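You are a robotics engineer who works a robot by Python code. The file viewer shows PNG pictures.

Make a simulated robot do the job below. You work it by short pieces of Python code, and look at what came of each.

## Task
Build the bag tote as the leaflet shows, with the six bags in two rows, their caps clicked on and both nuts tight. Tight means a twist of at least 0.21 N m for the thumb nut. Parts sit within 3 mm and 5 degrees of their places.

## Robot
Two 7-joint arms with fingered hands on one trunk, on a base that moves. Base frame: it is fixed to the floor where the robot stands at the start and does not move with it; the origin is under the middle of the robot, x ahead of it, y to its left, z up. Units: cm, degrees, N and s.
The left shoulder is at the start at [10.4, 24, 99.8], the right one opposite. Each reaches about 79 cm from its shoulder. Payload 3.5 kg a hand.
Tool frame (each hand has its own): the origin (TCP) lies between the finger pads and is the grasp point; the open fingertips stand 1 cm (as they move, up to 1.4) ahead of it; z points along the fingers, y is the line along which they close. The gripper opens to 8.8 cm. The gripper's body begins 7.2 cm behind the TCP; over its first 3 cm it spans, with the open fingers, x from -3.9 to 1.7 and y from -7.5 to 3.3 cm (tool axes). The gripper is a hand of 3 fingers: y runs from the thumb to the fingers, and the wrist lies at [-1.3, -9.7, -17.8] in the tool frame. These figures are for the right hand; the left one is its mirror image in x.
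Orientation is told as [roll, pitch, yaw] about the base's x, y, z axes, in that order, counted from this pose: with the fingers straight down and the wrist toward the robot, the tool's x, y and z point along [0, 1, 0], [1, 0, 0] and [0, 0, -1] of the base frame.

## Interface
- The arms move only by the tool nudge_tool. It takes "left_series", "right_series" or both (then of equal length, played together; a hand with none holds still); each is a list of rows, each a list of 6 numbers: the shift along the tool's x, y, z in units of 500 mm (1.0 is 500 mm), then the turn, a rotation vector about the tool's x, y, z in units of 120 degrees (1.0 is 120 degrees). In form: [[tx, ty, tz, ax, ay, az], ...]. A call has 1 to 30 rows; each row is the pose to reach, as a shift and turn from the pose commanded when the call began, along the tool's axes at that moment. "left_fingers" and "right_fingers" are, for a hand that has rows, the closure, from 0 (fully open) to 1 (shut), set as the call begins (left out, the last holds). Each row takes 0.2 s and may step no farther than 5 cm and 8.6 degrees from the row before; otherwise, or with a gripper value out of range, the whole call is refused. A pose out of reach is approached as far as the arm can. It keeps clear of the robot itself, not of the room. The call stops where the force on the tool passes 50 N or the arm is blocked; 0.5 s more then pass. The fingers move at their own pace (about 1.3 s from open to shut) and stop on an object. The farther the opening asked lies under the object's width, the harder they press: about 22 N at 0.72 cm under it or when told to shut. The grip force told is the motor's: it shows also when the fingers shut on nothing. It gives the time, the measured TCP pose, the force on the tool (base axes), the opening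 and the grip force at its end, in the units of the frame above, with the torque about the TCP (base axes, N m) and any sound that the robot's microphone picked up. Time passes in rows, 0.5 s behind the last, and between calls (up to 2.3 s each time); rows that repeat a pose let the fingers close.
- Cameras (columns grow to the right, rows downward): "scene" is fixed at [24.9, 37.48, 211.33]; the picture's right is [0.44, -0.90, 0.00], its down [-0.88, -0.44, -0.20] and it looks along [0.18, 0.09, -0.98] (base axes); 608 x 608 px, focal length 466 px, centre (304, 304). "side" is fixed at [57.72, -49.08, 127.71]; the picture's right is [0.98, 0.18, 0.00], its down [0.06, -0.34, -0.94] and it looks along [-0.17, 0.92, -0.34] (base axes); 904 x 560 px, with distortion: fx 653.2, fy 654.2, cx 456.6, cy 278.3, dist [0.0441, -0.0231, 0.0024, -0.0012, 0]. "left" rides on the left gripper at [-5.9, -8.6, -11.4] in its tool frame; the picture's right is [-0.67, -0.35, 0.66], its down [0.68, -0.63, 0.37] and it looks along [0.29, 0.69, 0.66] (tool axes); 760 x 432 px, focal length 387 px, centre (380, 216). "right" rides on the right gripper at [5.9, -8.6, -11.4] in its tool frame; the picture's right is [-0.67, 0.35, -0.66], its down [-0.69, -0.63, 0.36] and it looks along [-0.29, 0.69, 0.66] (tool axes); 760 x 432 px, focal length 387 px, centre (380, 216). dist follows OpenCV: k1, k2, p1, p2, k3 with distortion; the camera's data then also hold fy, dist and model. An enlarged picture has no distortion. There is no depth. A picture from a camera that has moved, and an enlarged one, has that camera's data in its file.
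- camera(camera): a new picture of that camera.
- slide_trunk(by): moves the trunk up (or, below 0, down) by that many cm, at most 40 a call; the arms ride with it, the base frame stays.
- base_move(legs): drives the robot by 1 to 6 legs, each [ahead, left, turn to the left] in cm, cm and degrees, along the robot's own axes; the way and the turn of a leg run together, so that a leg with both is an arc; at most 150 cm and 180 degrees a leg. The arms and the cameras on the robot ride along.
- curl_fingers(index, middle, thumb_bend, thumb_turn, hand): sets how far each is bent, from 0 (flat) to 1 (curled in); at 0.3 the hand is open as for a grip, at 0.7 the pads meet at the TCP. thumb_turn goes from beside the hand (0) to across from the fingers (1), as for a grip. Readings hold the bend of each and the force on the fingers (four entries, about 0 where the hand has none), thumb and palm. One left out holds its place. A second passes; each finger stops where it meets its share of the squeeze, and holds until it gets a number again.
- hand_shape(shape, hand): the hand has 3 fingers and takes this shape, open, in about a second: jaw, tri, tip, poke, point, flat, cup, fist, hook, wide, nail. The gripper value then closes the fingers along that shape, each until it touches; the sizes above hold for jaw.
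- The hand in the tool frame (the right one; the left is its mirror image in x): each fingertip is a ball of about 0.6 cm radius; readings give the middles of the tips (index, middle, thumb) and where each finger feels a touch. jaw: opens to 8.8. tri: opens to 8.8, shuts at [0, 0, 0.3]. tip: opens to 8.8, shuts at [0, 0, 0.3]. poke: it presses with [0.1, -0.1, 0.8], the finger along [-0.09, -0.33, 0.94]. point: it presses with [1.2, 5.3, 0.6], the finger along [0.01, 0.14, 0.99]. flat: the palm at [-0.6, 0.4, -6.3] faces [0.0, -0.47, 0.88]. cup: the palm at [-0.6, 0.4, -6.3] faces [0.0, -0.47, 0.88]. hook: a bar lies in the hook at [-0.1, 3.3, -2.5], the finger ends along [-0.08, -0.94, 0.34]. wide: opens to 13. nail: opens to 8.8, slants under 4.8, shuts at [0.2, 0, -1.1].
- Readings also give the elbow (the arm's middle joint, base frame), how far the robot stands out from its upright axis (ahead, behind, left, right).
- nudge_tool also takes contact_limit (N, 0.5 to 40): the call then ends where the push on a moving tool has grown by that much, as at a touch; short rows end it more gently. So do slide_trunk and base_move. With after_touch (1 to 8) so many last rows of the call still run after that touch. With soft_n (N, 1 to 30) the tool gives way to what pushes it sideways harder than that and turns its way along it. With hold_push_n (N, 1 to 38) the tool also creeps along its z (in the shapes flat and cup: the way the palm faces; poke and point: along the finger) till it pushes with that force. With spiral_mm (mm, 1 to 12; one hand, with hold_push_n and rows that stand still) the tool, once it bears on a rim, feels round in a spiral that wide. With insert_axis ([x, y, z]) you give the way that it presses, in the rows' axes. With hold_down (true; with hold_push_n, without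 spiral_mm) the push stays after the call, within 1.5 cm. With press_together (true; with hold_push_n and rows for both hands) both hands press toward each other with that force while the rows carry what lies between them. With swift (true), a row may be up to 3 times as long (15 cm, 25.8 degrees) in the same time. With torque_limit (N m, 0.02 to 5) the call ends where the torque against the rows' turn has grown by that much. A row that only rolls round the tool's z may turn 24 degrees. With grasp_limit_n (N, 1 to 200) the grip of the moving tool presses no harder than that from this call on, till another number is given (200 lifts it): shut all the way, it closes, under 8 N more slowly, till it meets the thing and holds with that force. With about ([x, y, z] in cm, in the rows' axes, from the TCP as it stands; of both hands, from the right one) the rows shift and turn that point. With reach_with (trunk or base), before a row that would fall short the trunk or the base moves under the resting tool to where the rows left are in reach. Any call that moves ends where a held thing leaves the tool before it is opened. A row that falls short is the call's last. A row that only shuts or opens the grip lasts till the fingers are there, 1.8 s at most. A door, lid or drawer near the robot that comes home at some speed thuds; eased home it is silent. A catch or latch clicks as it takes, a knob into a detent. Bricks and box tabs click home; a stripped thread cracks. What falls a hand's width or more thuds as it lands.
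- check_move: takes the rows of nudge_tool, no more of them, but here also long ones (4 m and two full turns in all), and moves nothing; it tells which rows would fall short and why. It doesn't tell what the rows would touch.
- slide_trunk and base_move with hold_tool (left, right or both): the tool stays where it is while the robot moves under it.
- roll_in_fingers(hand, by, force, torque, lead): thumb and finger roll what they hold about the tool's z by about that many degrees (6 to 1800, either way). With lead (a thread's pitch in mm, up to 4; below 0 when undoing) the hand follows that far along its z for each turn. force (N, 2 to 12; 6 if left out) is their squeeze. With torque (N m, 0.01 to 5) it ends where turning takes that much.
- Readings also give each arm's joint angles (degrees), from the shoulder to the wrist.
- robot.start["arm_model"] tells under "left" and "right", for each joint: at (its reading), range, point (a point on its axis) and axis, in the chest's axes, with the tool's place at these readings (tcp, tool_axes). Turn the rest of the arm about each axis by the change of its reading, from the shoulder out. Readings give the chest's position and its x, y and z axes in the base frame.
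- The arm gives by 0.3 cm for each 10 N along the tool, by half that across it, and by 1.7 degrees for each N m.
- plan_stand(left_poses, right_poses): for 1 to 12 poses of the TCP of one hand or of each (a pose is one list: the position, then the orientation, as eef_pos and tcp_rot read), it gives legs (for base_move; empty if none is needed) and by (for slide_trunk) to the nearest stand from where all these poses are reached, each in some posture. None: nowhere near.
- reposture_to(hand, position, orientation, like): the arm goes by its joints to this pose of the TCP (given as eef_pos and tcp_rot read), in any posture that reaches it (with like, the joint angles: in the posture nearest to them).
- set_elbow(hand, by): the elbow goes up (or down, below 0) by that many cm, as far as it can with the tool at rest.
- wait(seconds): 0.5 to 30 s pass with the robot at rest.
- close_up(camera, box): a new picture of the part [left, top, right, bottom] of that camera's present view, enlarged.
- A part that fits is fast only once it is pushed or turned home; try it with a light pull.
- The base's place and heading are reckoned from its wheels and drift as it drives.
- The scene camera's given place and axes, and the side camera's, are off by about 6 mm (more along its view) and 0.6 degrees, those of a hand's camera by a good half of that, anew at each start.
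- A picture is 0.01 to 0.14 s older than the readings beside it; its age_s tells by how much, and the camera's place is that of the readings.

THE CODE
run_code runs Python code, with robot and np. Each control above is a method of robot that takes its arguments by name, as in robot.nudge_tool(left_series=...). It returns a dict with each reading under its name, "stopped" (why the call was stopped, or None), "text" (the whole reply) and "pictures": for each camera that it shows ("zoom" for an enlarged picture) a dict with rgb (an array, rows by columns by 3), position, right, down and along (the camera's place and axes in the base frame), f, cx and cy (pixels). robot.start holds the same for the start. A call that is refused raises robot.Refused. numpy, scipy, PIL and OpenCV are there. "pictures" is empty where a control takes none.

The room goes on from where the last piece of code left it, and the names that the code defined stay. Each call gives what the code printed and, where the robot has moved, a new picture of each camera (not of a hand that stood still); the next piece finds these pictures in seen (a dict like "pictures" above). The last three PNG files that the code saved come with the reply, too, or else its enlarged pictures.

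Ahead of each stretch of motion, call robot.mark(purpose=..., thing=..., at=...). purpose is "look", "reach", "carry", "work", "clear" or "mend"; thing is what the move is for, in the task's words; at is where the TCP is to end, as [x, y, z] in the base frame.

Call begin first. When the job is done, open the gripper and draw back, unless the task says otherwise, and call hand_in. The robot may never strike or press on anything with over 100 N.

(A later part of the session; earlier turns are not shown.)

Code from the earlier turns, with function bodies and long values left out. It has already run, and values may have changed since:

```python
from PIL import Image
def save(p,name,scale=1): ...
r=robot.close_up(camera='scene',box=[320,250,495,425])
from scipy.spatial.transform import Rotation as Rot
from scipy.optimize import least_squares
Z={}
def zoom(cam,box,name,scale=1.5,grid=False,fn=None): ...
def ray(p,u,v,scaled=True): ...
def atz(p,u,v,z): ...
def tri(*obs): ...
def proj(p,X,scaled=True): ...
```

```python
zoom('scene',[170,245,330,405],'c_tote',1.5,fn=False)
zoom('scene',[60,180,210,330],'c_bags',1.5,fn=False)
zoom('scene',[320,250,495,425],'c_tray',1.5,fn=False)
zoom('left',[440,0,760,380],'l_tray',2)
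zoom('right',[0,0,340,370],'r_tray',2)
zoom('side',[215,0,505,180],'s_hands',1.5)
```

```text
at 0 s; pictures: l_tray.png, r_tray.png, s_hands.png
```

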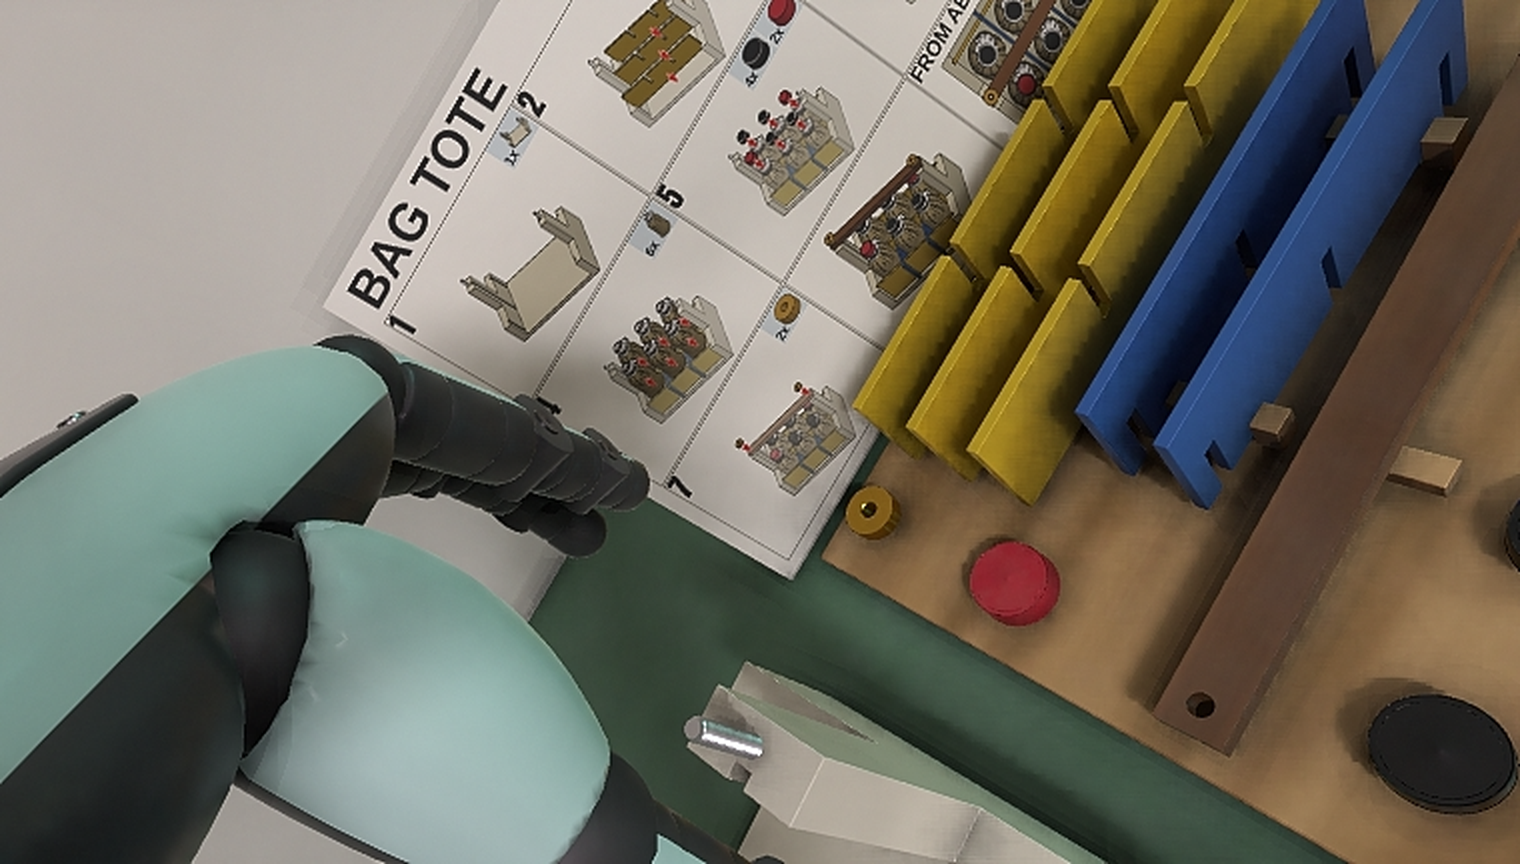

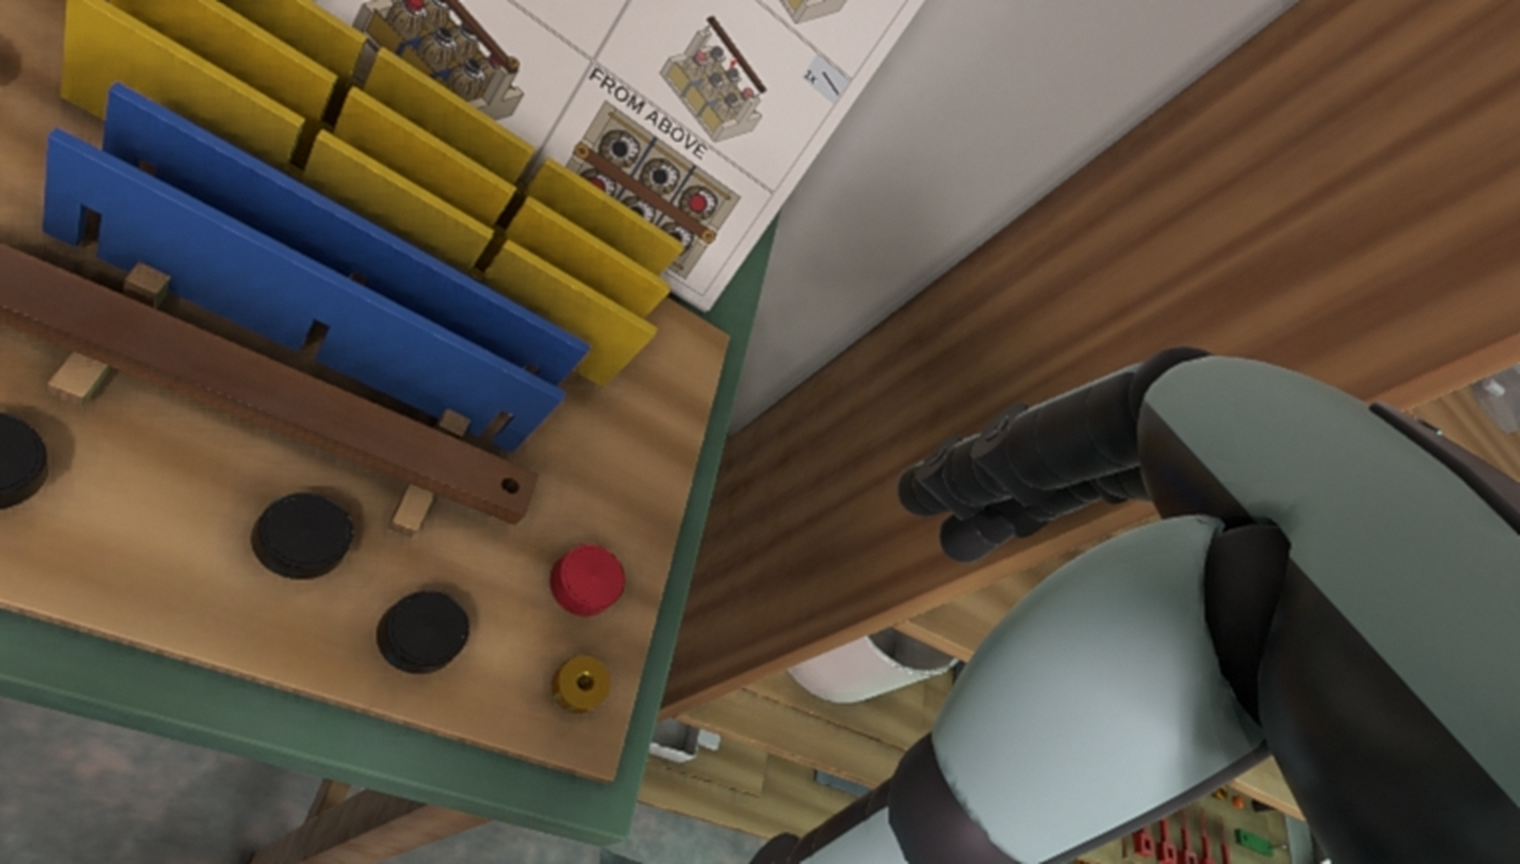

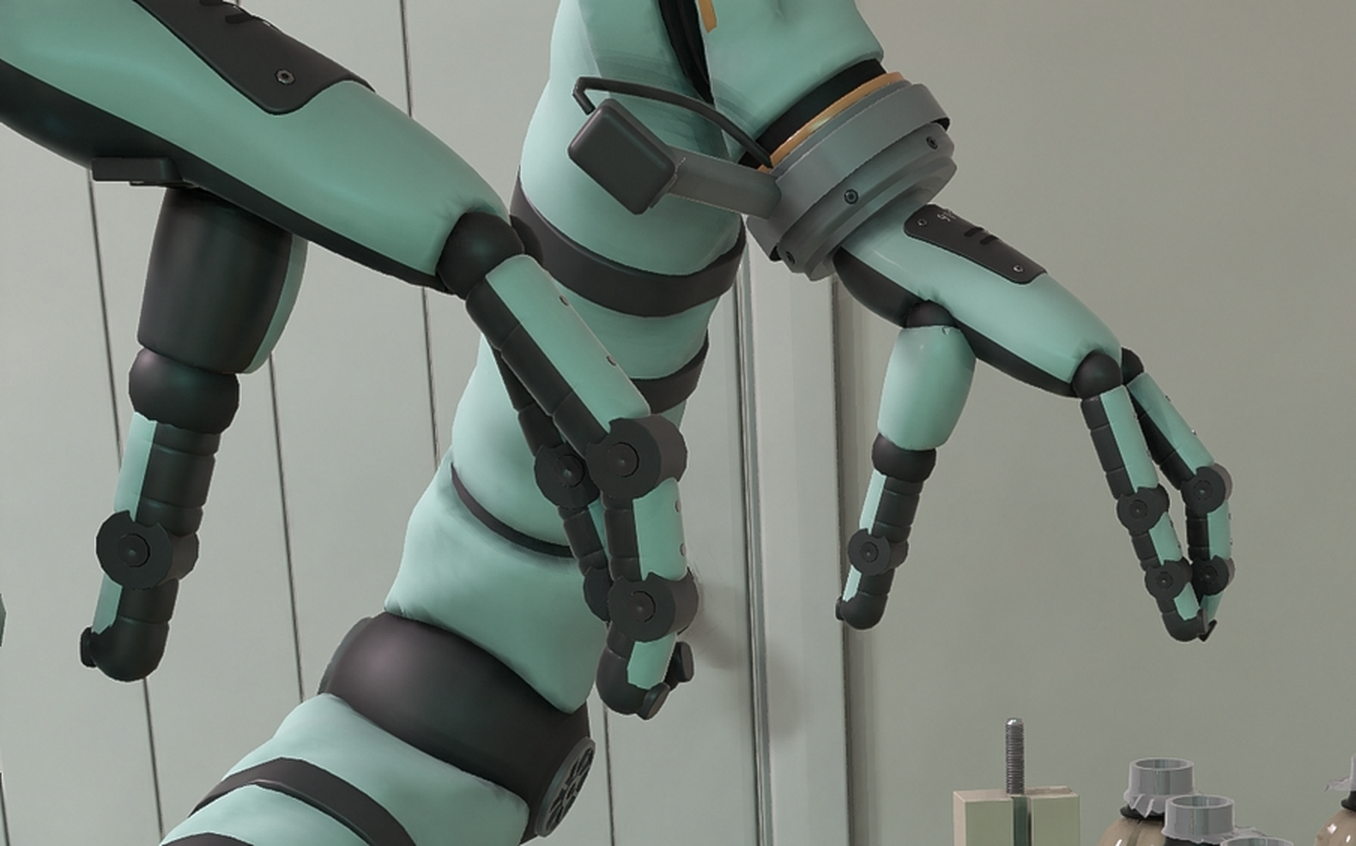

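```python
R0=np.array([[0,1,0],[1,0,0],[0,0,-1.]]).T
def rpy2R(rpy): return Rot.from_euler('xyz',rpy,degrees=True).as_matrix()@R0
def R2rpy(R): return Rot.from_matrix(R@R0.T).as_euler('xyz',degrees=True)
S=robot.start
def tipw(S,h,i): return np.array(S[h+'_eef_pos'])+rpy2R(S[h+'_tcp_rot'])@np.array(S[h+'_fingertips'][i])
OBS=[]
def ob(name,**k):
    for pic,uv in k.items(): OBS.append((pic,name,uv[0],uv[1]))
ob('studR',c_tote=(766,371),s_tote=(698,193),l_tote=(93,261))
ob('studL',c_tote=(44,356),s_tote=(518,60))
ob('pRof',s_tote=(638,285),l_tote=(290,305))
ob('pRob',s_tote=(767,276),l_tote=(129,197),c_tote=(792,328))
ob('pRif',s_tote=(624,270),l_tote=(239,412),c_tote=(734,440))
ob('pRib',s_tote=(752,262),l_tote=(83,288),c_tote=(737,326))
ob('wRob',s_tote=(969,546),l_tote=(172,160),c_tote=(793,202))
ob('wRib',s_tote=(948,529),c_tote=(743,201))
ob('wRof',s_tote=(420,596),l_tote=(888,606))
ob('bRof',s_tote=(639,576),l_tote=(528,383))
ob('pLif',s_tote=(475,133),c_tote=(88,427))
ob('pLib',s_tote=(577,127),c_tote=(95,314))
ob('pLof',s_tote=(463,124),c_tote=(33,425))
ob('wLif',s_tote=(300,382),c_tote=(139,651))
ob('wLof',s_tote=(293,370),c_tote=(87,650))
ob('fLif',s_tote=(307,518),c_tote=(169,660))
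ob('holeL',c_tray=(77,502),s_tray=(345,111),l_tote=(862,227))
ob('holeR',c_tray=(651,543),s_tray=(512,461),r_tray=(510,485))
ob('nutR',c_tray=(780,722),s_tray=(304,651),r_tray=(585,682))
ob('nutL',c_tray=(131,158),l_tray=(868,508))
ob('trFR',c_tray=(836,808),s_tray=(183,793),r_tray=(612,780))
ob('trBR',c_tray=(853,197),s_tray=(1219,662),r_tray=(729,336))
ob('trBL',c_tray=(68,118),l_tray=(823,557))
ob('Y1R',c_tray=(754,334),s_tray=(855,369),r_tray=(654,327))
ob('Y2R',c_tray=(757,265),s_tray=(957,360),r_tray=(668,286))
ob('Y3R',c_tray=(759,196),s_tray=(1057,349),r_tray=(683,248))
ob('Y1L',c_tray=(204,277),s_tray=(616,47),l_tray=(971,448))
ob('Y2L',c_tray=(210,209),s_tray=(691,42),l_tray=(910,428))
ob('Y3L',c_tray=(216,142),s_tray=(766,37),l_tray=(856,408))
ob('B1R',c_tray=(679,465),s_tray=(617,334),r_tray=(562,394))
ob('B2R',c_tray=(688,396),s_tray=(719,331),r_tray=(587,345))
ob('B1L',c_tray=(249,421),s_tray=(476,82),l_tray=(1160,447),r_tray=(53,132))
ob('B2L',c_tray=(261,352),s_tray=(556,81),l_tray=(1081,413),r_tray=(115,85))
FIX={'rth':tipw(S,'right',2),'rmid':tipw(S,'right',1),'lth':tipw(S,'left',2),'lidx':tipw(S,'left',0)}
ob('rth',s_hands=(131,648));ob('rmid',s_hands=(631,683));ob('lth',s_hands=(864,608));ob('lidx',s_hands=(1184,619))
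CAMS=['scene','side','left','right']
CORR={c:np.zeros(6) for c in CAMS}
def corrected(p,c=None):
    c=CORR[p['cam']] if c is None else c
    M=np.stack([p['right'],p['down'],p['along']],1)
    M2=M@Rot.from_rotvec(np.radians(c[3:6])).as_matrix()
    q=dict(p); q['position']=np.array(p['position'])+M@c[:3]; q['right'],q['down'],q['along']=M2.T
    return q
names=sorted({o[1] for o in OBS}-set(FIX))
X0={n:tri(*[(Z[p],u,v) for p,m,u,v in OBS if m==n])[0] for n in names}
LEVEL=[['studR','studL'],['pRof','pRob','pRif','pRib','pLif','pLib','pLof'],['wRob','wRib','wRof','bRof','wLif','wLof'],['holeL','holeR'],['nutR','nutL'],['trFR','trBR','trBL'],['Y1R','Y2R','Y3R','Y1L','Y2L','Y3L','B1R','B2R','B1L','B2L']]
def res(x):
    C={c:x[6*i:6*i+6] for i,c in enumerate(CAMS)}; P={n:x[24+3*i:27+3*i] for i,n in enumerate(names)}; P.update(FIX)
    Q={k:corrected(Z[k],C[Z[k]['cam']]) for k in {o[0] for o in OBS}}
    r=[]
    for p,n,u,v in OBS: r+=list((proj(Q[p],P[n])-[u,v])/(4 if n in FIX else 1.5))
    for c in CAMS: r+=list(C[c]/(np.array([.4,.4,.7,.4,.4,.4]) if c in('scene','side') else np.array([.22,.22,.35,.22,.22,.22])))
    for L in LEVEL:
        z=np.array([P[n][2] for n in L]); r+=list((z-z.mean())/0.03)
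    return np.array(r)
sol=least_squares(res,np.concatenate([np.zeros(24)]+[X0[n] for n in names]),loss='soft_l1')
x=sol.x
for i,c in enumerate(CAMS): CORR[c]=x[6*i:6*i+6]; print(c,CORR[c])
P={n:x[24+3*i:27+3*i] for i,n in enumerate(names)}
for n in names: print(n,P[n])
r=res(x)
print([(o[:2],r[2*i:2*i+2].round(1)) for i,o in enumerate(OBS) if np.abs(r[2*i:2*i+2]).max()>1.2])
```

```text
scene [-0.41 -0.1  -0.14 -0.38 -0.31 -0.23]
side [ 0.06 -0.47 -0.01 -0.23 -0.44 -0.02]
left [ 0.09 -0.36  0.47  0.08 -0.08  0.03]
right [-0.02 -0.1  -0.53  0.15 -0.25  0.03]
B1L [47.04 31.37 92.73]
B1R [54.53 11.64 92.73]
B2L [50.42 32.27 92.73]
B2R [57.87 12.57 92.73]
Y1L [52.63 36.4  92.74]
Y1R [62.23 10.9  92.73]
Y2L [55.87 37.65 92.73]
Y2R [65.5  12.1  92.73]
Y3L [59.14 38.88 92.73]
Y3R [68.77 13.33 92.74]
bRof [40.44 45.24 92.98]
fLif [20.72 67.69 86.44]
holeL [40.19 37.13 88.3 ]
holeR [51.32 10.31 88.3 ]
nutL [57.96 42.5  87.32]
nutR [46.23  0.76 87.32]
pLib [ 32.42  73.24 103.99]
pLif [ 28.17  71.16 103.99]
pLof [ 27.18  73.2  103.99]
pRib [ 43.85  49.25 103.99]
pRif [ 39.52  47.23 103.99]
pRob [ 44.77  47.23 104.  ]
pRof [ 40.5   45.21 104.  ]
studL [ 29.77  73.23 106.96]
studR [ 42.24  47.07 106.96]
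trBL [58.82 46.55 85.72]
trBR [73.63  7.4  85.72]
trFR [43.75 -3.89 85.72]
wLif [20.7  67.54 92.99]
wLof [19.71 69.62 92.98]
wRib [51.19 52.8  92.97]
wRob [52.15 50.74 92.98]
wRof [33.04 41.73 92.99]
[(('s_tote', 'pRof'), array([ 1.5, -0.1])), (('r_tray', 'Y1R'), array([0.4, 1.7])), (('l_tray', 'Y1L'), array([0.2, 1.5])), (('r_tray', 'B2R'), array([0.2, 1.3])), (('s_hands', 'rmid'), array([ 1.5, -1.2])), (('s_hands', 'lidx'), array([-0.4,  1.3]))]
at 0 s; pictures: none, as the robot has not moved
```

```python
def C(name): return corrected(Z[name])
bagobs={'FR':((600,503),(737,172)),'FM':((352,494),(685,134)),'FL':((114,467),(651,100)),
        'BR':((638,217),(976,162)),'BM':((400,229),(897,127)),'BL':((168,205),(850,93))}
bagobs={'FR':((597,501),(737,172)),'FM':((348,492),(685,134)),'FL':((109,465),(651,100)),
        'BR':((635,214),(976,162)),'BM':((398,226),(897,127)),'BL':((165,202),(850,93))}
th=np.radians(20.7); UV=np.array([[np.cos(th),np.sin(th),0],[-np.sin(th),np.cos(th),0],[0,0,1]])
BAG={}
for k,(a,b) in bagobs.items():
    X,e=tri((C('c_bags'),*a),(C('s_tote'),*b)); BAG[k]=X; print(k,X,e,UV@X)
capobs={'k1':((111,632),(217,161)),'k2':((281,654),(232,252)),'k3':((496,644),(312,386)),'k4':((619,705),(269,493)),'r2':((757,605),(481,600))}
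CAP={}
for k,(a,b) in capobs.items():
    X,e=tri((C('c_tray'),*a),(C('s_tray'),*b)); CAP[k]=X; print(k,X,e,UV@X)
CAP['r1']=tri((C('c_tray'),115,322),(C('l_tray'),1010,577))[0]; print('r1',CAP['r1'],UV@CAP['r1'])
sc=dict(S['pictures']['scene']); sc['cam']='scene'; Z['scene0']=sc
for uv in [(56,370),(486,414),(95,179),(490,290)]: print('table',UV@atz(C('scene0'),*uv,84.95))
for uv in [(343,428),(298,525),(400,455)]: print('base',atz(C('scene0'),*uv,25))
zoom('scene',[172,272,222,322],'c_gL1',1.5)
zoom('scene',[280,272,330,322],'c_gR1',1.5)
zoom('side',[372,150,462,280],'s_gL',1.5)
```

```text
FR [37.92 85.81 99.53] [0.03, 0.03] [65.8  66.87 99.53]
FM [33.7  95.22 99.46] [0.06, 0.06] [65.18 77.16 99.46]
FL [ 30.22 104.64  99.46] [0.01, 0.01] [65.26 87.21 99.46]
BR [49.44 90.72 99.46] [0.02, 0.02] [78.31 67.38 99.46]
BM [44.57 99.4  99.41] [0.03, 0.03] [76.83 77.22 99.41]
BL [ 41.05 108.68  99.48] [0.01, 0.01] [76.81 87.15 99.48]
k1 [35.17 32.72 87.37] [0.02, 0.02] [44.47 18.18 87.37]
k2 [37.99 24.56 87.36] [0.02, 0.02] [44.22  9.55 87.36]
k3 [43.37 15.09 87.38] [0.03, 0.03] [45.9  -1.21 87.38]
k4 [43.36  8.33 87.37] [0.02, 0.02] [43.5  -7.53 87.37]
r2 [51.1   4.07 87.34] [0.03, 0.03] [ 49.24 -14.25  87.34]
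r1 [49.65 39.39 87.27] [60.37 19.29 87.27]
table [36.95 94.56 84.95]
table [ 37.45 -20.92  84.95]
table [92.78 94.78 84.95]
table [ 71.21 -21.1   84.95]
base [21.07 20.08 25.  ]
base [-17.95  19.85  25.  ]
base [21.86 -3.74 25.  ]
at 0 s; pictures: c_gL1.png, c_gR1.png, s_gL.png
```

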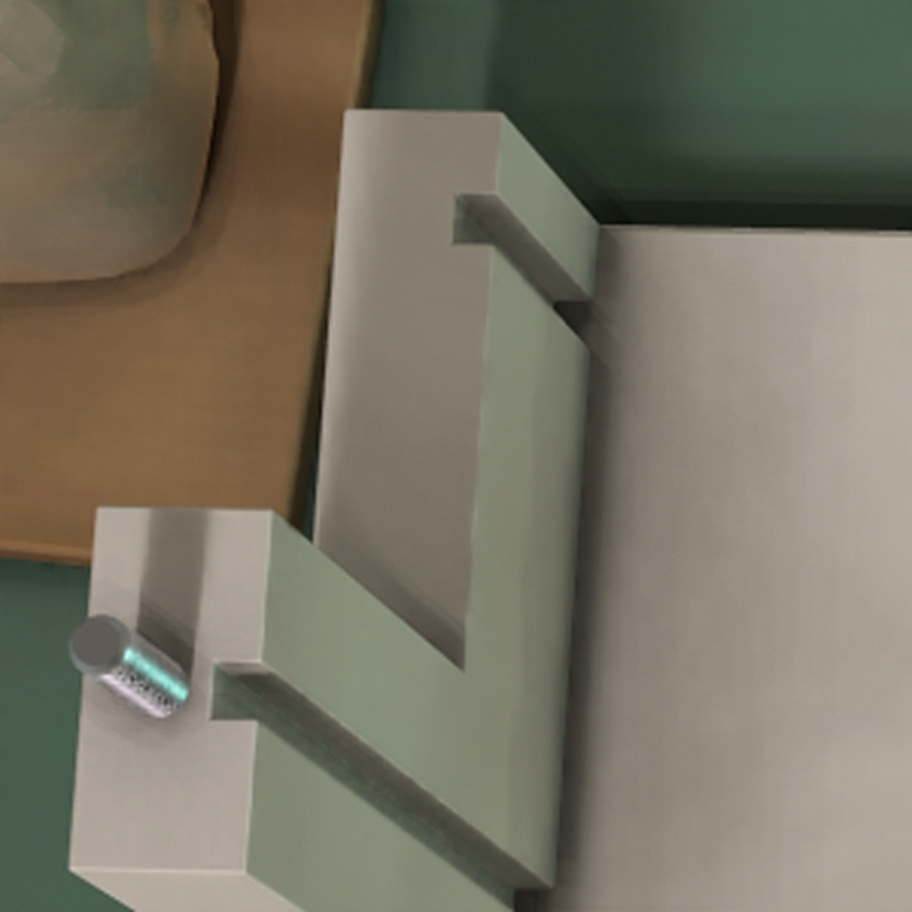

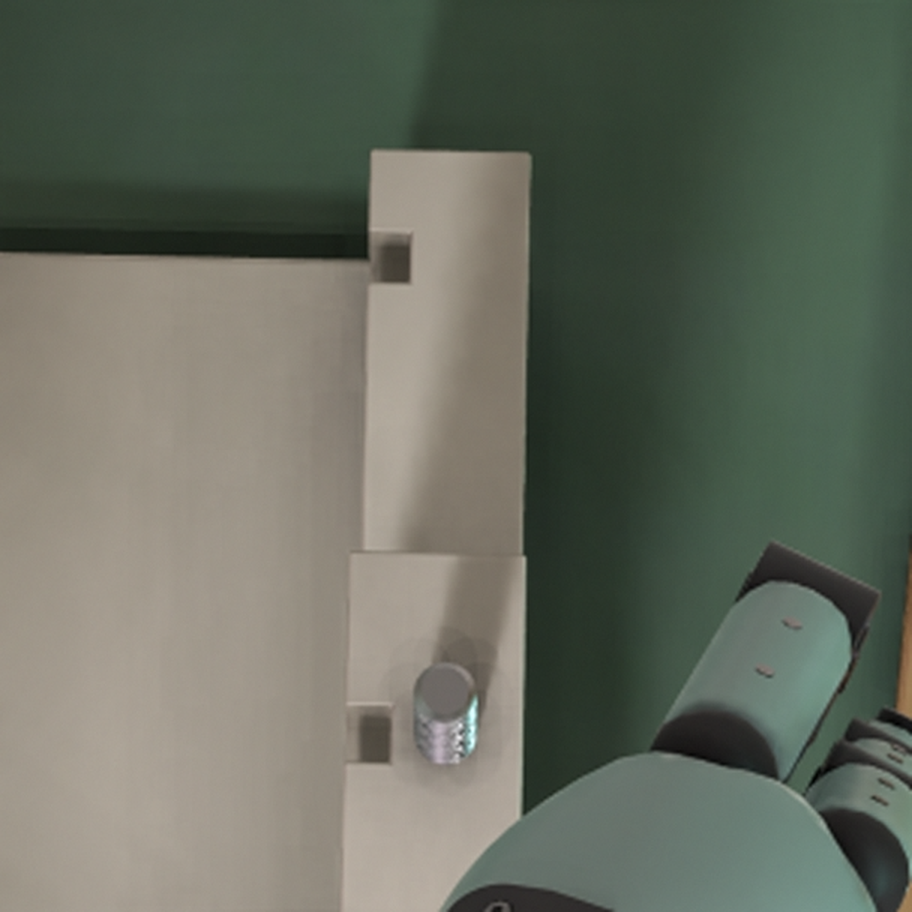

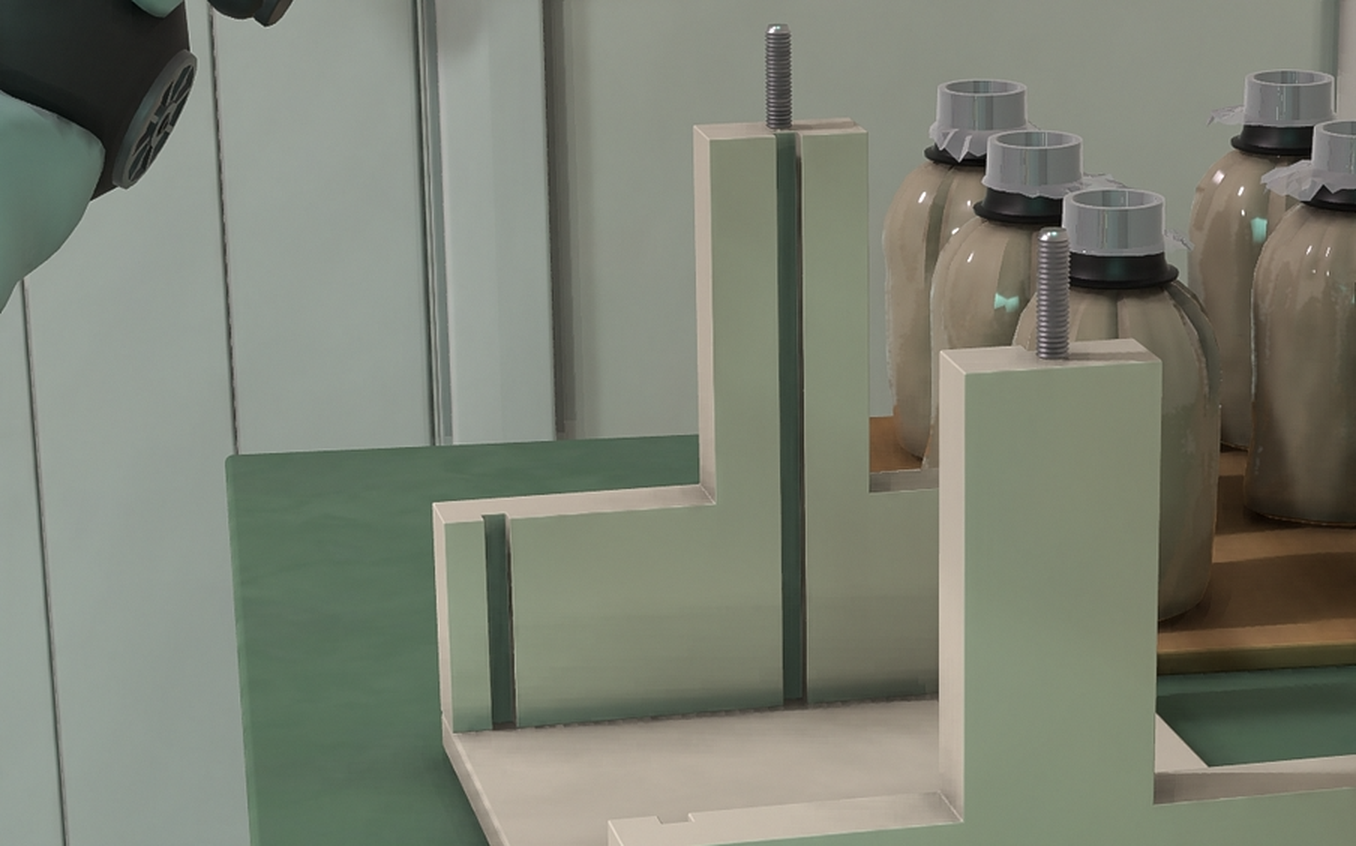

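```python
TC=(P['studL']+P['studR'])/2; d=P['studL']-P['studR']; tyaw=np.degrees(np.arctan2(-d[0],d[1])); print(TC,tyaw)
def Rz(a): return Rot.from_euler('z',a,degrees=True).as_matrix()
def loc(X): Y=Rz(-tyaw)@(np.array(X)-[TC[0],TC[1],0]); return Y
for n in names:
    if n[0] in 'pwbf': print(n,loc(P[n]))
print('L back groove');
for uv in [(456,194),(497,195),(453,243),(493,244),(346,111),(503,112)]: print(loc(atz(C('c_gL1'),*uv,92.98)))
print('L mid')
for uv in [(215,661),(260,662),(211,719),(256,720)]: print(loc(atz(C('c_gL1'),*uv,103.99)))
print('R back')
for uv in [(370,232),(412,233),(369,282),(410,283)]: print(loc(atz(C('c_gR1'),*uv,92.98)))
print('R mid')
for uv in [(347,704),(392,705),(346,763),(391,764)]: print(loc(atz(C('c_gR1'),*uv,103.99)))
print('L front')
for uv in [(127,607),(139,607),(126,623),(138,623)]: print(loc(atz(C('c_tote'),*uv,92.98)))
zoom('side',[535,385,690,475],'s_ends',1.5)
zoom('scene',[350,268,410,328],'c_yl',1.5)
zoom('scene',[415,280,475,340],'c_yr',1.5)
```

```text
[ 36.01  60.15 106.96] 25.49252774952969
bRof [ -2.41 -15.36  92.98]
fLif [-10.55  13.39  86.44]
pLib [  2.4   13.35 103.99]
pLif [ -2.33  13.3  103.99]
pLof [ -2.35  15.57 103.99]
pRib [  2.39 -13.22 103.99]
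pRif [ -2.39 -13.18 103.99]
pRob [  2.35 -15.43 104.  ]
pRof [ -2.37 -15.42 104.  ]
wLif [-10.64  13.26  92.99]
wLof [-10.63  15.56  92.98]
wRib [ 10.54 -13.17  92.97]
wRob [ 10.52 -15.44  92.98]
wRof [-10.6  -15.35  92.99]
L back groove
[ 9.34 13.91 92.98]
[ 9.34 13.32 92.98]
[ 8.62 13.9  92.98]
[ 8.62 13.33 92.98]
[10.54 15.57 92.98]
[10.57 13.31 92.98]
L mid
[  0.39  13.89 103.99]
[  0.39  13.31 103.99]
[ -0.37  13.89 103.99]
[ -0.37  13.31 103.99]
R back
[  9.31 -13.16  92.98]
[  9.31 -13.76  92.98]
[  8.58 -13.16  92.98]
[  8.58 -13.75  92.98]
R mid
[  0.37 -13.2  103.99]
[  0.37 -13.78 103.99]
[ -0.4  -13.2  103.99]
[ -0.4  -13.78 103.99]
L front
[-8.69 13.91 92.98]
[-8.68 13.38 92.98]
[-9.4  13.91 92.98]
[-9.39 13.37 92.98]
at 0 s; pictures: s_ends.png, c_yl.png, c_yr.png
```

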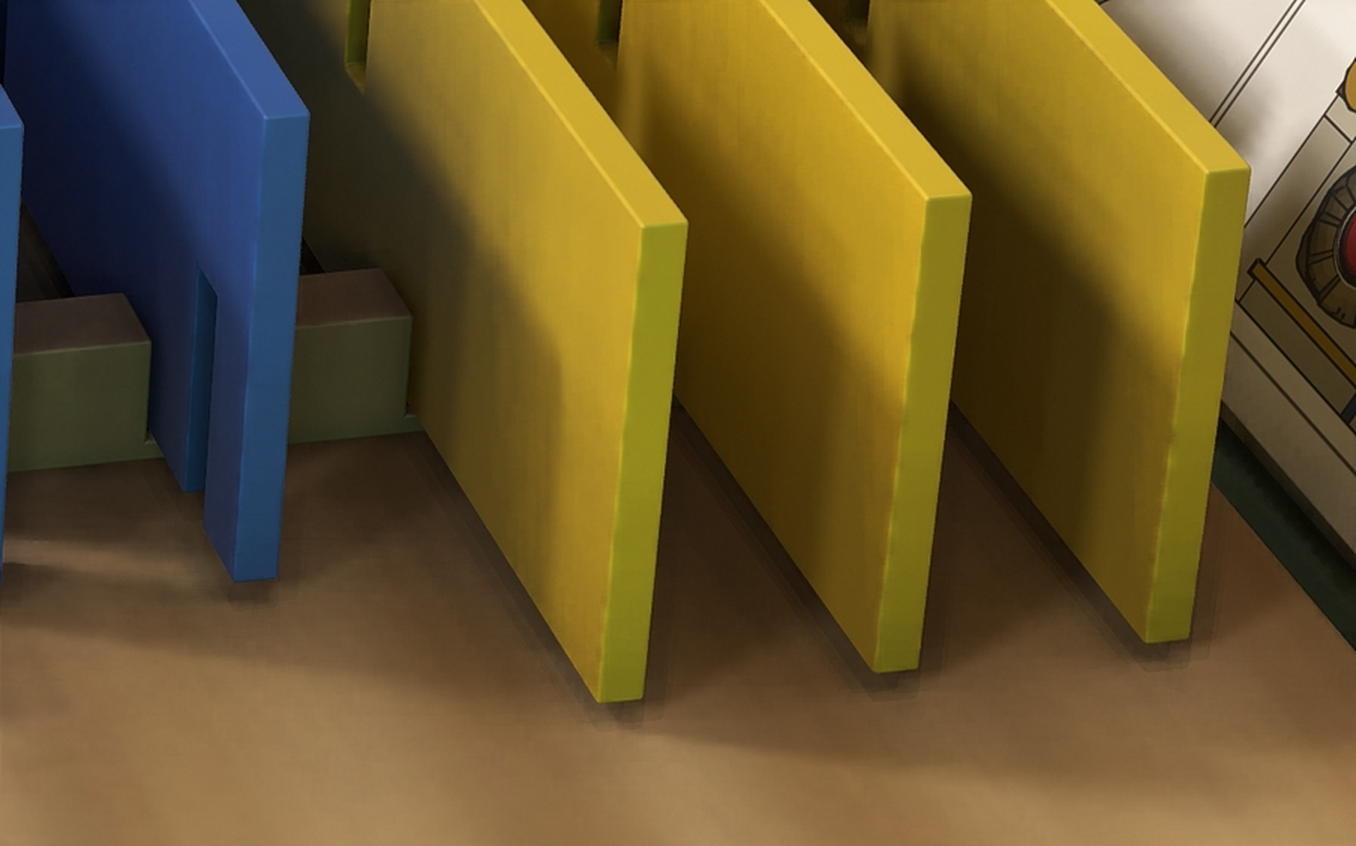

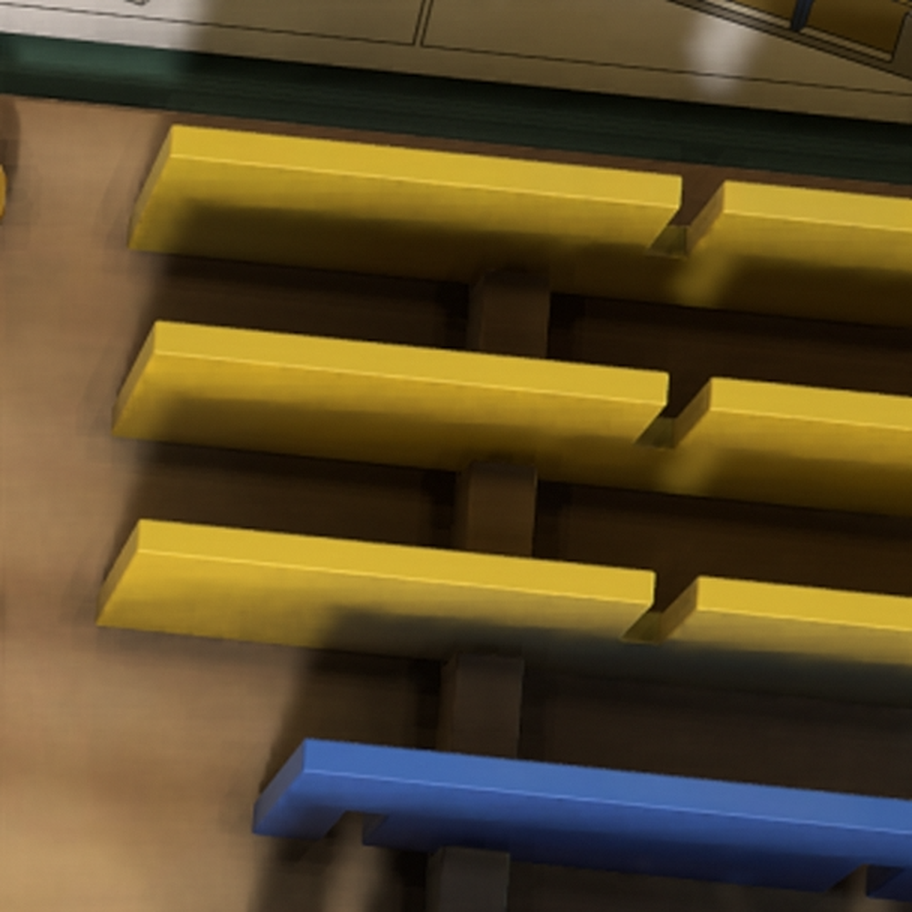

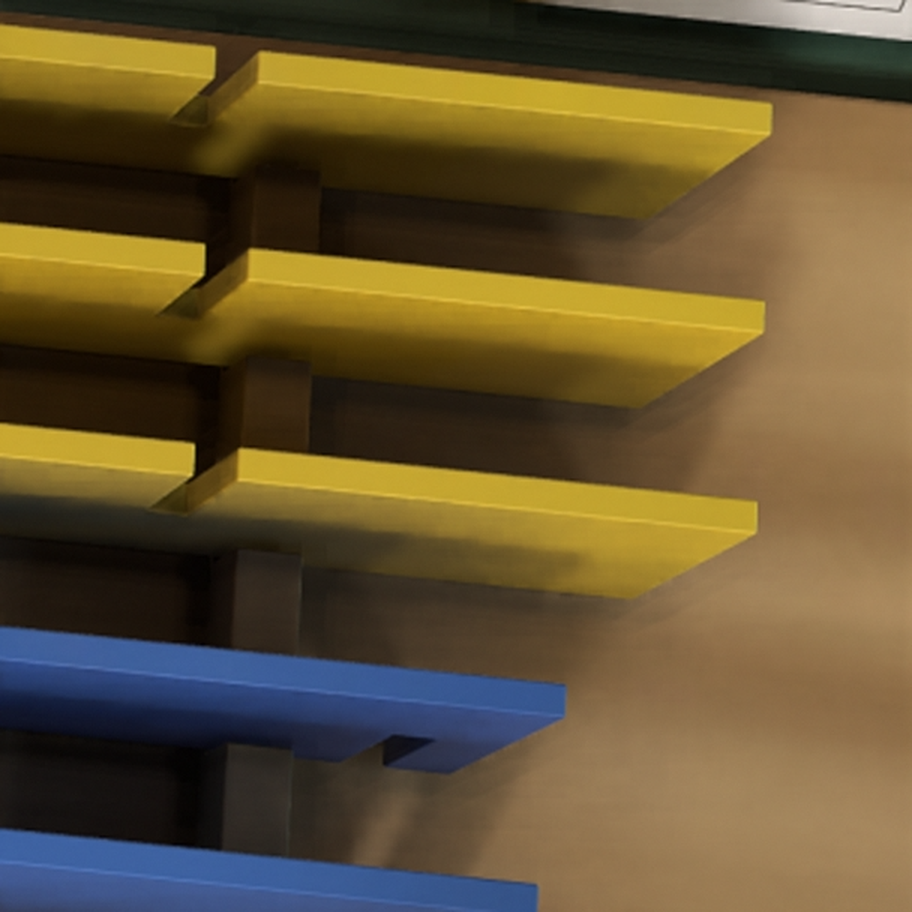

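```python
def uv(X): return UV@X
print('Y1 top'); 
for p,u,v in [('c_yl',141,520),('c_yl',138,549),('c_yl',655,571),('c_yl',699,576),('c_yr',194,443),('c_yr',240,448),('c_yr',756,502),('c_yr',756,533)]: print(uv(atz(C(p),u,v,92.73)))
print('ends side')
for u,v in [(641,227),(687,222),(928,199),(971,196),(264,119),(308,116)]: print(uv(atz(C('s_ends'),u,v,92.73)))
def atplane(p,u,v,X,n):
    o,d=ray(p,u,v); return o+d*((X-o)@n)/(d@n)
Xe=atz(C('s_ends'),641,227,92.73)
for u,v in [(598,702),(643,698)]: print('bottom',uv(atplane(C('s_ends'),u,v,Xe,UV[1])))
Xe=atz(C('s_ends'),264,119,92.73)
for u,v in [(234,581),(276,578)]: print('bottom',uv(atplane(C('s_ends'),u,v,Xe,UV[1])))
for u,v in [(217,293),(199,268)]: print('slot',uv(atplane(C('s_ends'),u,v,Xe,UV[0])))
# tote floor
for u,v in [(453,732),(516,726),(806,704)]: print('floor',loc(atplane(C('s_gL'),u,v,P['pLif'],Rz(tyaw)[:,1])))
for u,v in [(426,763),(427,790),(963,709)]: print('outer',loc(atplane(C('s_tote'),u,v,P['pRof'],Rz(tyaw)[:,1])))

AM=S['arm_model']
def fk(h,q,full=False):
    m=AM[h]; R=np.eye(3); t=np.zeros(3); pts=[];axs=[]
    for i in range(7):
        a=np.array(m['axis'][i]);a=a/np.linalg.norm(a); p=np.array(m['point'][i])
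        pts.append(R@p+t); axs.append(R@a)
        Ri=Rot.from_rotvec(a*np.radians(q[i]-m['at'][i])).as_matrix()
        t=R@(p-Ri@p)+t; R=R@Ri
    pos=R@np.array(m['tcp'])+t; Rt=R@np.array(m['tool_axes']).T
    return (pos,Rt,np.array(pts),np.array(axs)) if full else (pos,Rt)
for h in ('left','right'):
    for q in ([0]*7,[0,0,0,90,0,0,0],[0,20,0,90,0,0,0]):
        pos,Rt,pts,axs=fk(h,q,True); print(h,q,pos); print(np.hstack([pts,axs]))
    break
print(robot.plan_stand(right_poses=[[63.95,26.1,91.7,0,0,20.7],[46.2,.8,86.5,0,0,20],[36,60.1,110,0,0,25.5],[44.1,64,91.7,0,0,25.5]],left_poses=[[41,108.7,98.7,0,0,40],[49.4,90.7,98.7,0,0,25],[36,60.1,98,0,0,25.5]]))
```

```text
Y1 top
[62.32 15.48 92.73]
[61.81 15.49 92.73]
[62.34  6.69 92.73]
[62.33  5.93 92.73]
[62.32 -2.3  92.73]
[62.32 -3.08 92.73]
[ 62.29 -11.84  92.73]
[ 61.75 -11.86  92.73]
ends side
[ 61.78 -11.83  92.73]
[ 62.34 -11.82  92.73]
[ 65.31 -11.84  92.73]
[ 65.83 -11.87  92.73]
[58.27 -8.74 92.73]
[58.82 -8.76 92.73]
bottom [ 61.77 -11.83  86.19]
bottom [ 62.34 -11.83  86.18]
bottom [58.26 -8.74 86.21]
bottom [58.81 -8.74 86.19]
slot [58.27 -7.49 89.55]
slot [58.27 -6.8  89.48]
floor [-10.61  13.3   86.46]
floor [-8.69 13.3  86.48]
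floor [ 0.31 13.3  86.39]
outer [-10.56 -15.42  86.44]
outer [-10.55 -15.42  85.34]
outer [ 10.59 -15.42  86.28]
left [0, 0, 0, 0, 0, 0, 0] [  0.92  22.72 -78.66]
[[  3.65  17.14   0.07   0.    -0.95  -0.3 ]
 [  3.64  23.87   0.08   1.     0.     0.  ]
 [  3.67  23.88  -8.96  -0.    -0.     1.  ]
 [  6.62  23.92 -30.02   0.    -1.    -0.  ]
 [  3.77  23.93 -39.18  -0.    -0.     1.  ]
 [  3.83  23.96 -58.62  -0.    -0.87   0.5 ]
 [  3.84  23.97 -64.12  -0.    -0.     1.  ]]
left [0, 0, 0, 90, 0, 0, 0] [ 55.26  22.68 -35.73]
[[  3.65  17.14   0.07   0.    -0.95  -0.3 ]
 [  3.64  23.87   0.08   1.     0.     0.  ]
 [  3.67  23.88  -8.96  -0.    -0.     1.  ]
 [  6.62  23.92 -30.02   0.    -1.    -0.  ]
 [ 15.78  23.93 -32.88  -1.    -0.    -0.  ]
 [ 35.22  23.93 -32.81  -0.5   -0.87  -0.  ]
 [ 40.72  23.93 -32.8   -1.    -0.    -0.  ]]
left [0, 20, 0, 90, 0, 0, 0] [ 55.25  35.05 -33.98]
[[  3.65  17.14   0.07   0.    -0.95  -0.3 ]
 [  3.64  23.87   0.08   1.     0.     0.  ]
 [  3.66  26.98  -8.41  -0.    -0.34   0.94]
 [  6.61  34.22 -28.19   0.    -0.94  -0.34]
 [ 15.77  35.21 -30.87  -1.    -0.    -0.  ]
 [ 35.21  35.22 -30.81  -0.5   -0.81  -0.3 ]
 [ 40.71  35.22 -30.8   -1.    -0.    -0.  ]]
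{'stopped': None, 'text': 'legs: [[0.0, 45.0, 0.0]]\nby: 0.0', 'legs': [[0.0, 45.0, 0.0]], 'by': 0.0, 'pictures': {}}
at 0 s; pictures: scene, side
```

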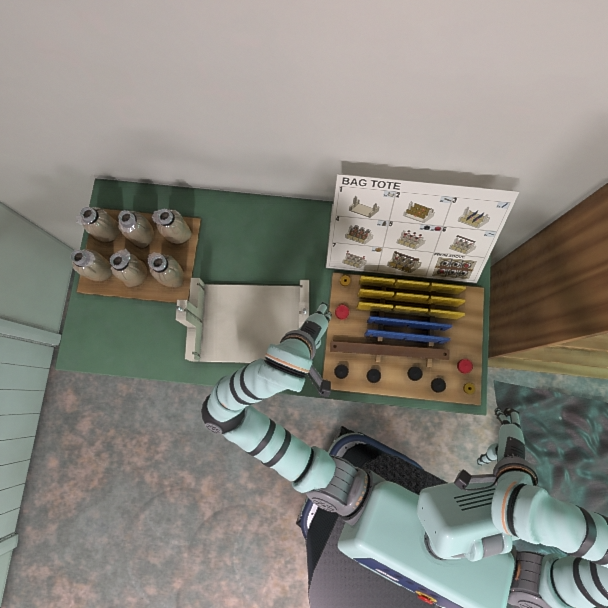

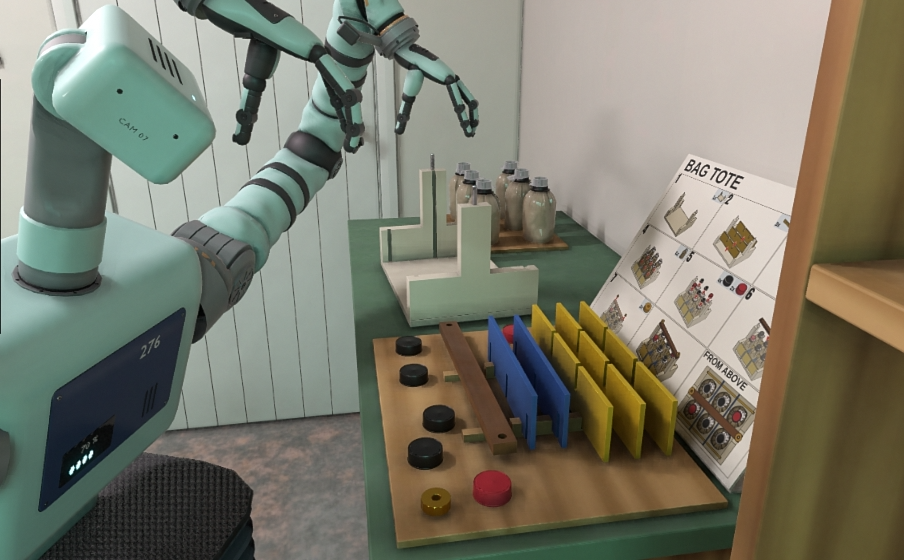

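```python
import time
def rotm(a,t):
    K=np.array([[0,-a[2],a[1]],[a[2],0,-a[0]],[-a[1],a[0],0]]); return np.eye(3)+np.sin(t)*K+(1-np.cos(t))*K@K
AMn={h:dict(a=np.array(AM[h]['axis'])/np.linalg.norm(AM[h]['axis'],axis=1)[:,None],p=np.array(AM[h]['point']),at=np.array(AM[h]['at']),tcp=np.array(AM[h]['tcp']),Rt=Rot.from_matrix(np.array(AM[h]['tool_axes']).T).as_matrix(),rg=np.array(AM[h]['range'])) for h in AM}
def fk(h,q,full=False):
    m=AMn[h]; R=np.eye(3); t=np.zeros(3); pts=[];axs=[]
    for i in range(7):
        a=m['a'][i];p=m['p'][i]; pts.append(R@p+t); axs.append(R@a)
        Ri=rotm(a,np.radians(q[i]-m['at'][i])); t=R@(p-Ri@p)+t; R=R@Ri
    pos=R@m['tcp']+t; Rt=R@m['Rt']
    return (pos,Rt,np.array(pts),np.array(axs)) if full else (pos,Rt)
def ik(h,pos,R,q0,chest,iters=60,center=0.05):
    cp,cR=chest; pos=cR.T@(np.array(pos)-cp); R=cR.T@R; q=np.array(q0,float); rg=AMn[h]['rg']; mid=rg.mean(1); half=(rg[:,1]-rg[:,0])/2
    for it in range(iters):
        p,Rt,pts,axs=fk(h,q,True)
        e=np.r_[(pos-p)/20,Rot.from_matrix(R@Rt.T).as_rotvec()]
        J=np.vstack([np.cross(axs,p-pts).T/20,axs.T])
        Jp=J.T@np.linalg.inv(J@J.T+1e-3*np.eye(6))
        dq=Jp@e
        if center and it<iters-6:
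            g=-((q-mid)/half)**5; dq+=center*4*(np.eye(7)-Jp@J)@g
        n=np.abs(dq).max(); dq*=min(1,0.3/max(n,1e-9))
        q=np.clip(q+np.degrees(dq),rg[:,0],rg[:,1])
    p,Rt,pts,axs=fk(h,q,True)
    err=np.linalg.norm(pos-p)+np.linalg.norm(Rot.from_matrix(R@Rt.T).as_rotvec())*20
    return q,err,np.minimum(q-rg[:,0],rg[:,1]-q).min(),(cR@pts.T).T+cp
def W(u,v,z): return UV.T@np.array([u,v,z])
def T(x,y,z): return Rz(tyaw)@np.array([x,y,z])+[TC[0],TC[1],0]
keys={'right':[('Y1',W(62,1.8,91.5),20.7),('Y3',W(69,1.8,91.5),20.7),('pYb',T(9,0,91.7),25.5),('pYm',T(0,0,113),25.5),('pYf',T(-9,0,91.7),25.5),('B1',W(55,1.8,91.5),20.7),('pBl',T(0,4.5,91.7),115.5),('B2',W(58.5,1.8,91.5),20.7),('pBr',T(0,-4.5,91.7),-64.5),('k4',W(43.5,-7.5,86.5),20),('cBL',T(4.5,9,100),45),('cFL',T(-4.5,9,100),25),('nutR',W(43.5,-15.6,86.5),0),('sR',T(0,-14.5,106),25),('nutL',W(69.2,19.3,86.5),60),('sL',T(0,14.5,106),45)],
 'left':[('FR',W(65.8,66.9,98.7),20),('BL',W(76.8,87.2,98.7),40),('BR',W(78.3,67.4,98.7),20),('cBR',T(4.5,-9,99.4),15),('cFR',T(-4.5,-9,99.4),15),('cFL',T(-4.5,9,99.4),25)]}
def test(u,v,z,pitch=0,head=20.7):
    chest=(W(u,v,z),Rz(head)@Rot.from_euler('y',pitch,degrees=True).as_matrix())
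    for h in keys:
        q=np.array([60,40,-50,70,-60,80,-60.])*(1 if h=='right' else np.array([1,1,-1,1,-1,-1,-1]))
        for n,p,y in keys[h]:
            q2,e,m,pts=ik(h,p,rpy2R([0,0,y]),q,chest)
            print(h[0],n.ljust(5),q2.round(0),round(e,2),round(m),'elbow',uv(pts[3]).round(0))
for z in (120,130):
    print(z); test(14,36,z)
```

```text
120
r Y1    [  62.   84.  -85.  114. -148.   49. -123.] 0.0 16 elbow [ 32. -15. 123.]
r Y3    [  76.   74.  -99.   97. -136.   40. -126.] 0.0 28 elbow [ 38. -12. 124.]
r pYb   [ 106.   10. -116.   84. -131.   59.  -87.] 0.0 31 elbow [ 48.  21. 127.]
r pYm   [ 129.   29.  -98.  107. -116.   78.  -99.] 0.0 37 elbow [ 43.  15. 142.]
r pYf   [ 122.    2. -116.  117. -141.   71.  -51.] 0.0 23 elbow [ 44.  27. 133.]
r B1    [  39.   92.  -65.  128. -157.   55. -122.] 0.0 7 elbow [ 27. -17. 122.]
r pBl   [ 106.   15. -118.   85.  -25.   19.  117.] 0.0 29 elbow [ 49.  18. 128.]
r B2    [  52.   88.  -76.  122. -153.   52. -123.] 0.0 11 elbow [ 29. -16. 122.]
r pBr   [ 106.   -0. -113.   72. -106.  109.  -47.] 0.0 23 elbow [ 47.  26. 125.]
r k4    [ -43.   96.   -2.  127. -164.   31. -115.] 1.59 0 elbow [ 14. -18. 123.]
r cBL   [ 117.    8. -107.   85. -120.   54. -103.] 0.0 31 elbow [ 46.  24. 133.]
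r cFL   [ 127.    2. -104.   97. -120.   72.  -77.] 0.0 25 elbow [ 42.  28. 136.]
r nutR  [   0.  111.  -55.  122. -164.   31.  -71.] 10.49 0 elbow [ 19. -17. 129.]
r sR    [ 116.   51. -105.  128. -136.   75.  -95.] 0.0 16 elbow [ 44.   2. 137.]
r nutL  [ 71.  54. -93.  88.  80. -31.  29.] 0.0 54 elbow [ 44.  -5. 118.]
r sL    [ 126.    4. -100.   83. -112.   62. -108.] 0.0 27 elbow [ 43.  27. 136.]
l FR    [  28.   50.  -13.  109.   74. -103.   63.] 0.0 35 elbow [ 33.  81. 105.]
l BL    [ 47.  38.  14.  55.  46. -90.  27.] 0.0 53 elbow [ 42.  76. 108.]
l BR    [ 46.  28.  -1.  73.  56. -99.  36.] 0.0 51 elbow [ 42.  71. 105.]
l cBR   [  60.   22.  -54.  109.   75. -126.  115.] 0.0 35 elbow [ 46.  64. 108.]
l cFR   [  90.   31.  -86.  125.   86. -109.  146.] 0.0 19 elbow [ 50.  63. 124.]
l cFL   [  64.   64.  -69.  144.   82. -117.  138.] 3.32 0 elbow [ 40.  81. 119.]
130
r Y1    [  43.   73.  -74.  103. -161.   46. -121.] 0.0 3 elbow [ 33. -14. 124.]
r Y3    [  60.   65.  -92.   86. -147.   35. -120.] 0.0 17 elbow [ 39. -11. 126.]
r pYb   [  93.    2. -120.   72. -140.   56.  -82.] 0.0 24 elbow [ 48.  22. 129.]
r pYm   [ 123.   20. -107.  109. -126.   70.  -83.] 0.0 35 elbow [ 45.  18. 148.]
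r pYf   [ 108.   -8. -126.  106. -151.   73.  -46.] 0.0 13 elbow [ 45.  29. 134.]
r B1    [  19.   76.  -54.  116. -164.   53. -126.] 3.79 0 elbow [ 26. -16. 122.]
r pBl   [  91.    8. -120.   73.  -30.   17.  113.] 0.0 27 elbow [ 49.  19. 129.]
r B2    [  31.   75.  -64.  110. -164.   50. -123.] 1.22 0 elbow [ 29. -16. 123.]
r pBr   [  90.   -8. -115.   57. -116.  107.  -47.] 0.0 15 elbow [ 46.  27. 126.]
r k4    [ -27.   69.  -16.  113. -164.   34. -144.] 0.03 0 elbow [ 11. -16. 120.]
r cBL   [ 106.    0. -113.   79. -132.   51.  -94.] 0.0 23 elbow [ 47.  25. 135.]
r cFL   [ 116.   -8. -113.   91. -130.   69.  -68.] 0.0 15 elbow [ 43.  30. 138.]
r nutR  [ -30.   66.   -7.  106. -164.   39. -136.] 0.59 0 elbow [  9. -15. 119.]
r sR    [ 106.   42. -114.  126. -154.   73.  -81.] 0.0 10 elbow [ 47.   5. 142.]
r nutL  [  72.   41. -112.   73.   70.   -9.   34.] 0.0 35 elbow [ 46.  -0. 125.]
r sL    [ 117.   -4. -107.   80. -122.   57.  -96.] 0.0 19 elbow [ 44.  29. 140.]
l FR    [ 17.  25.   0. 103.  52. -98.  39.] 0.0 41 elbow [ 30.  72. 105.]
l BL    [ 44.  32.  18.  46.  36. -72.  17.] 0.0 44 elbow [ 41.  74. 115.]
l BR    [ 40.  20.   4.  66.  42. -83.  23.] 0.0 43 elbow [ 40.  68. 111.]
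l cBR   [  33.    7.  -42.  102.   40. -115.   85.] 0.0 30 elbow [ 37.  60. 106.]
l cFR   [  15.   -3.  -44.  117.   28. -126.   82.] 0.0 20 elbow [ 28.  56. 102.]
l cFL   [  -2.    8.  -22.  137.   33. -123.   67.] 0.0 7 elbow [ 19.  63. 100.]
at 0 s; pictures: none, as the robot has not moved
```

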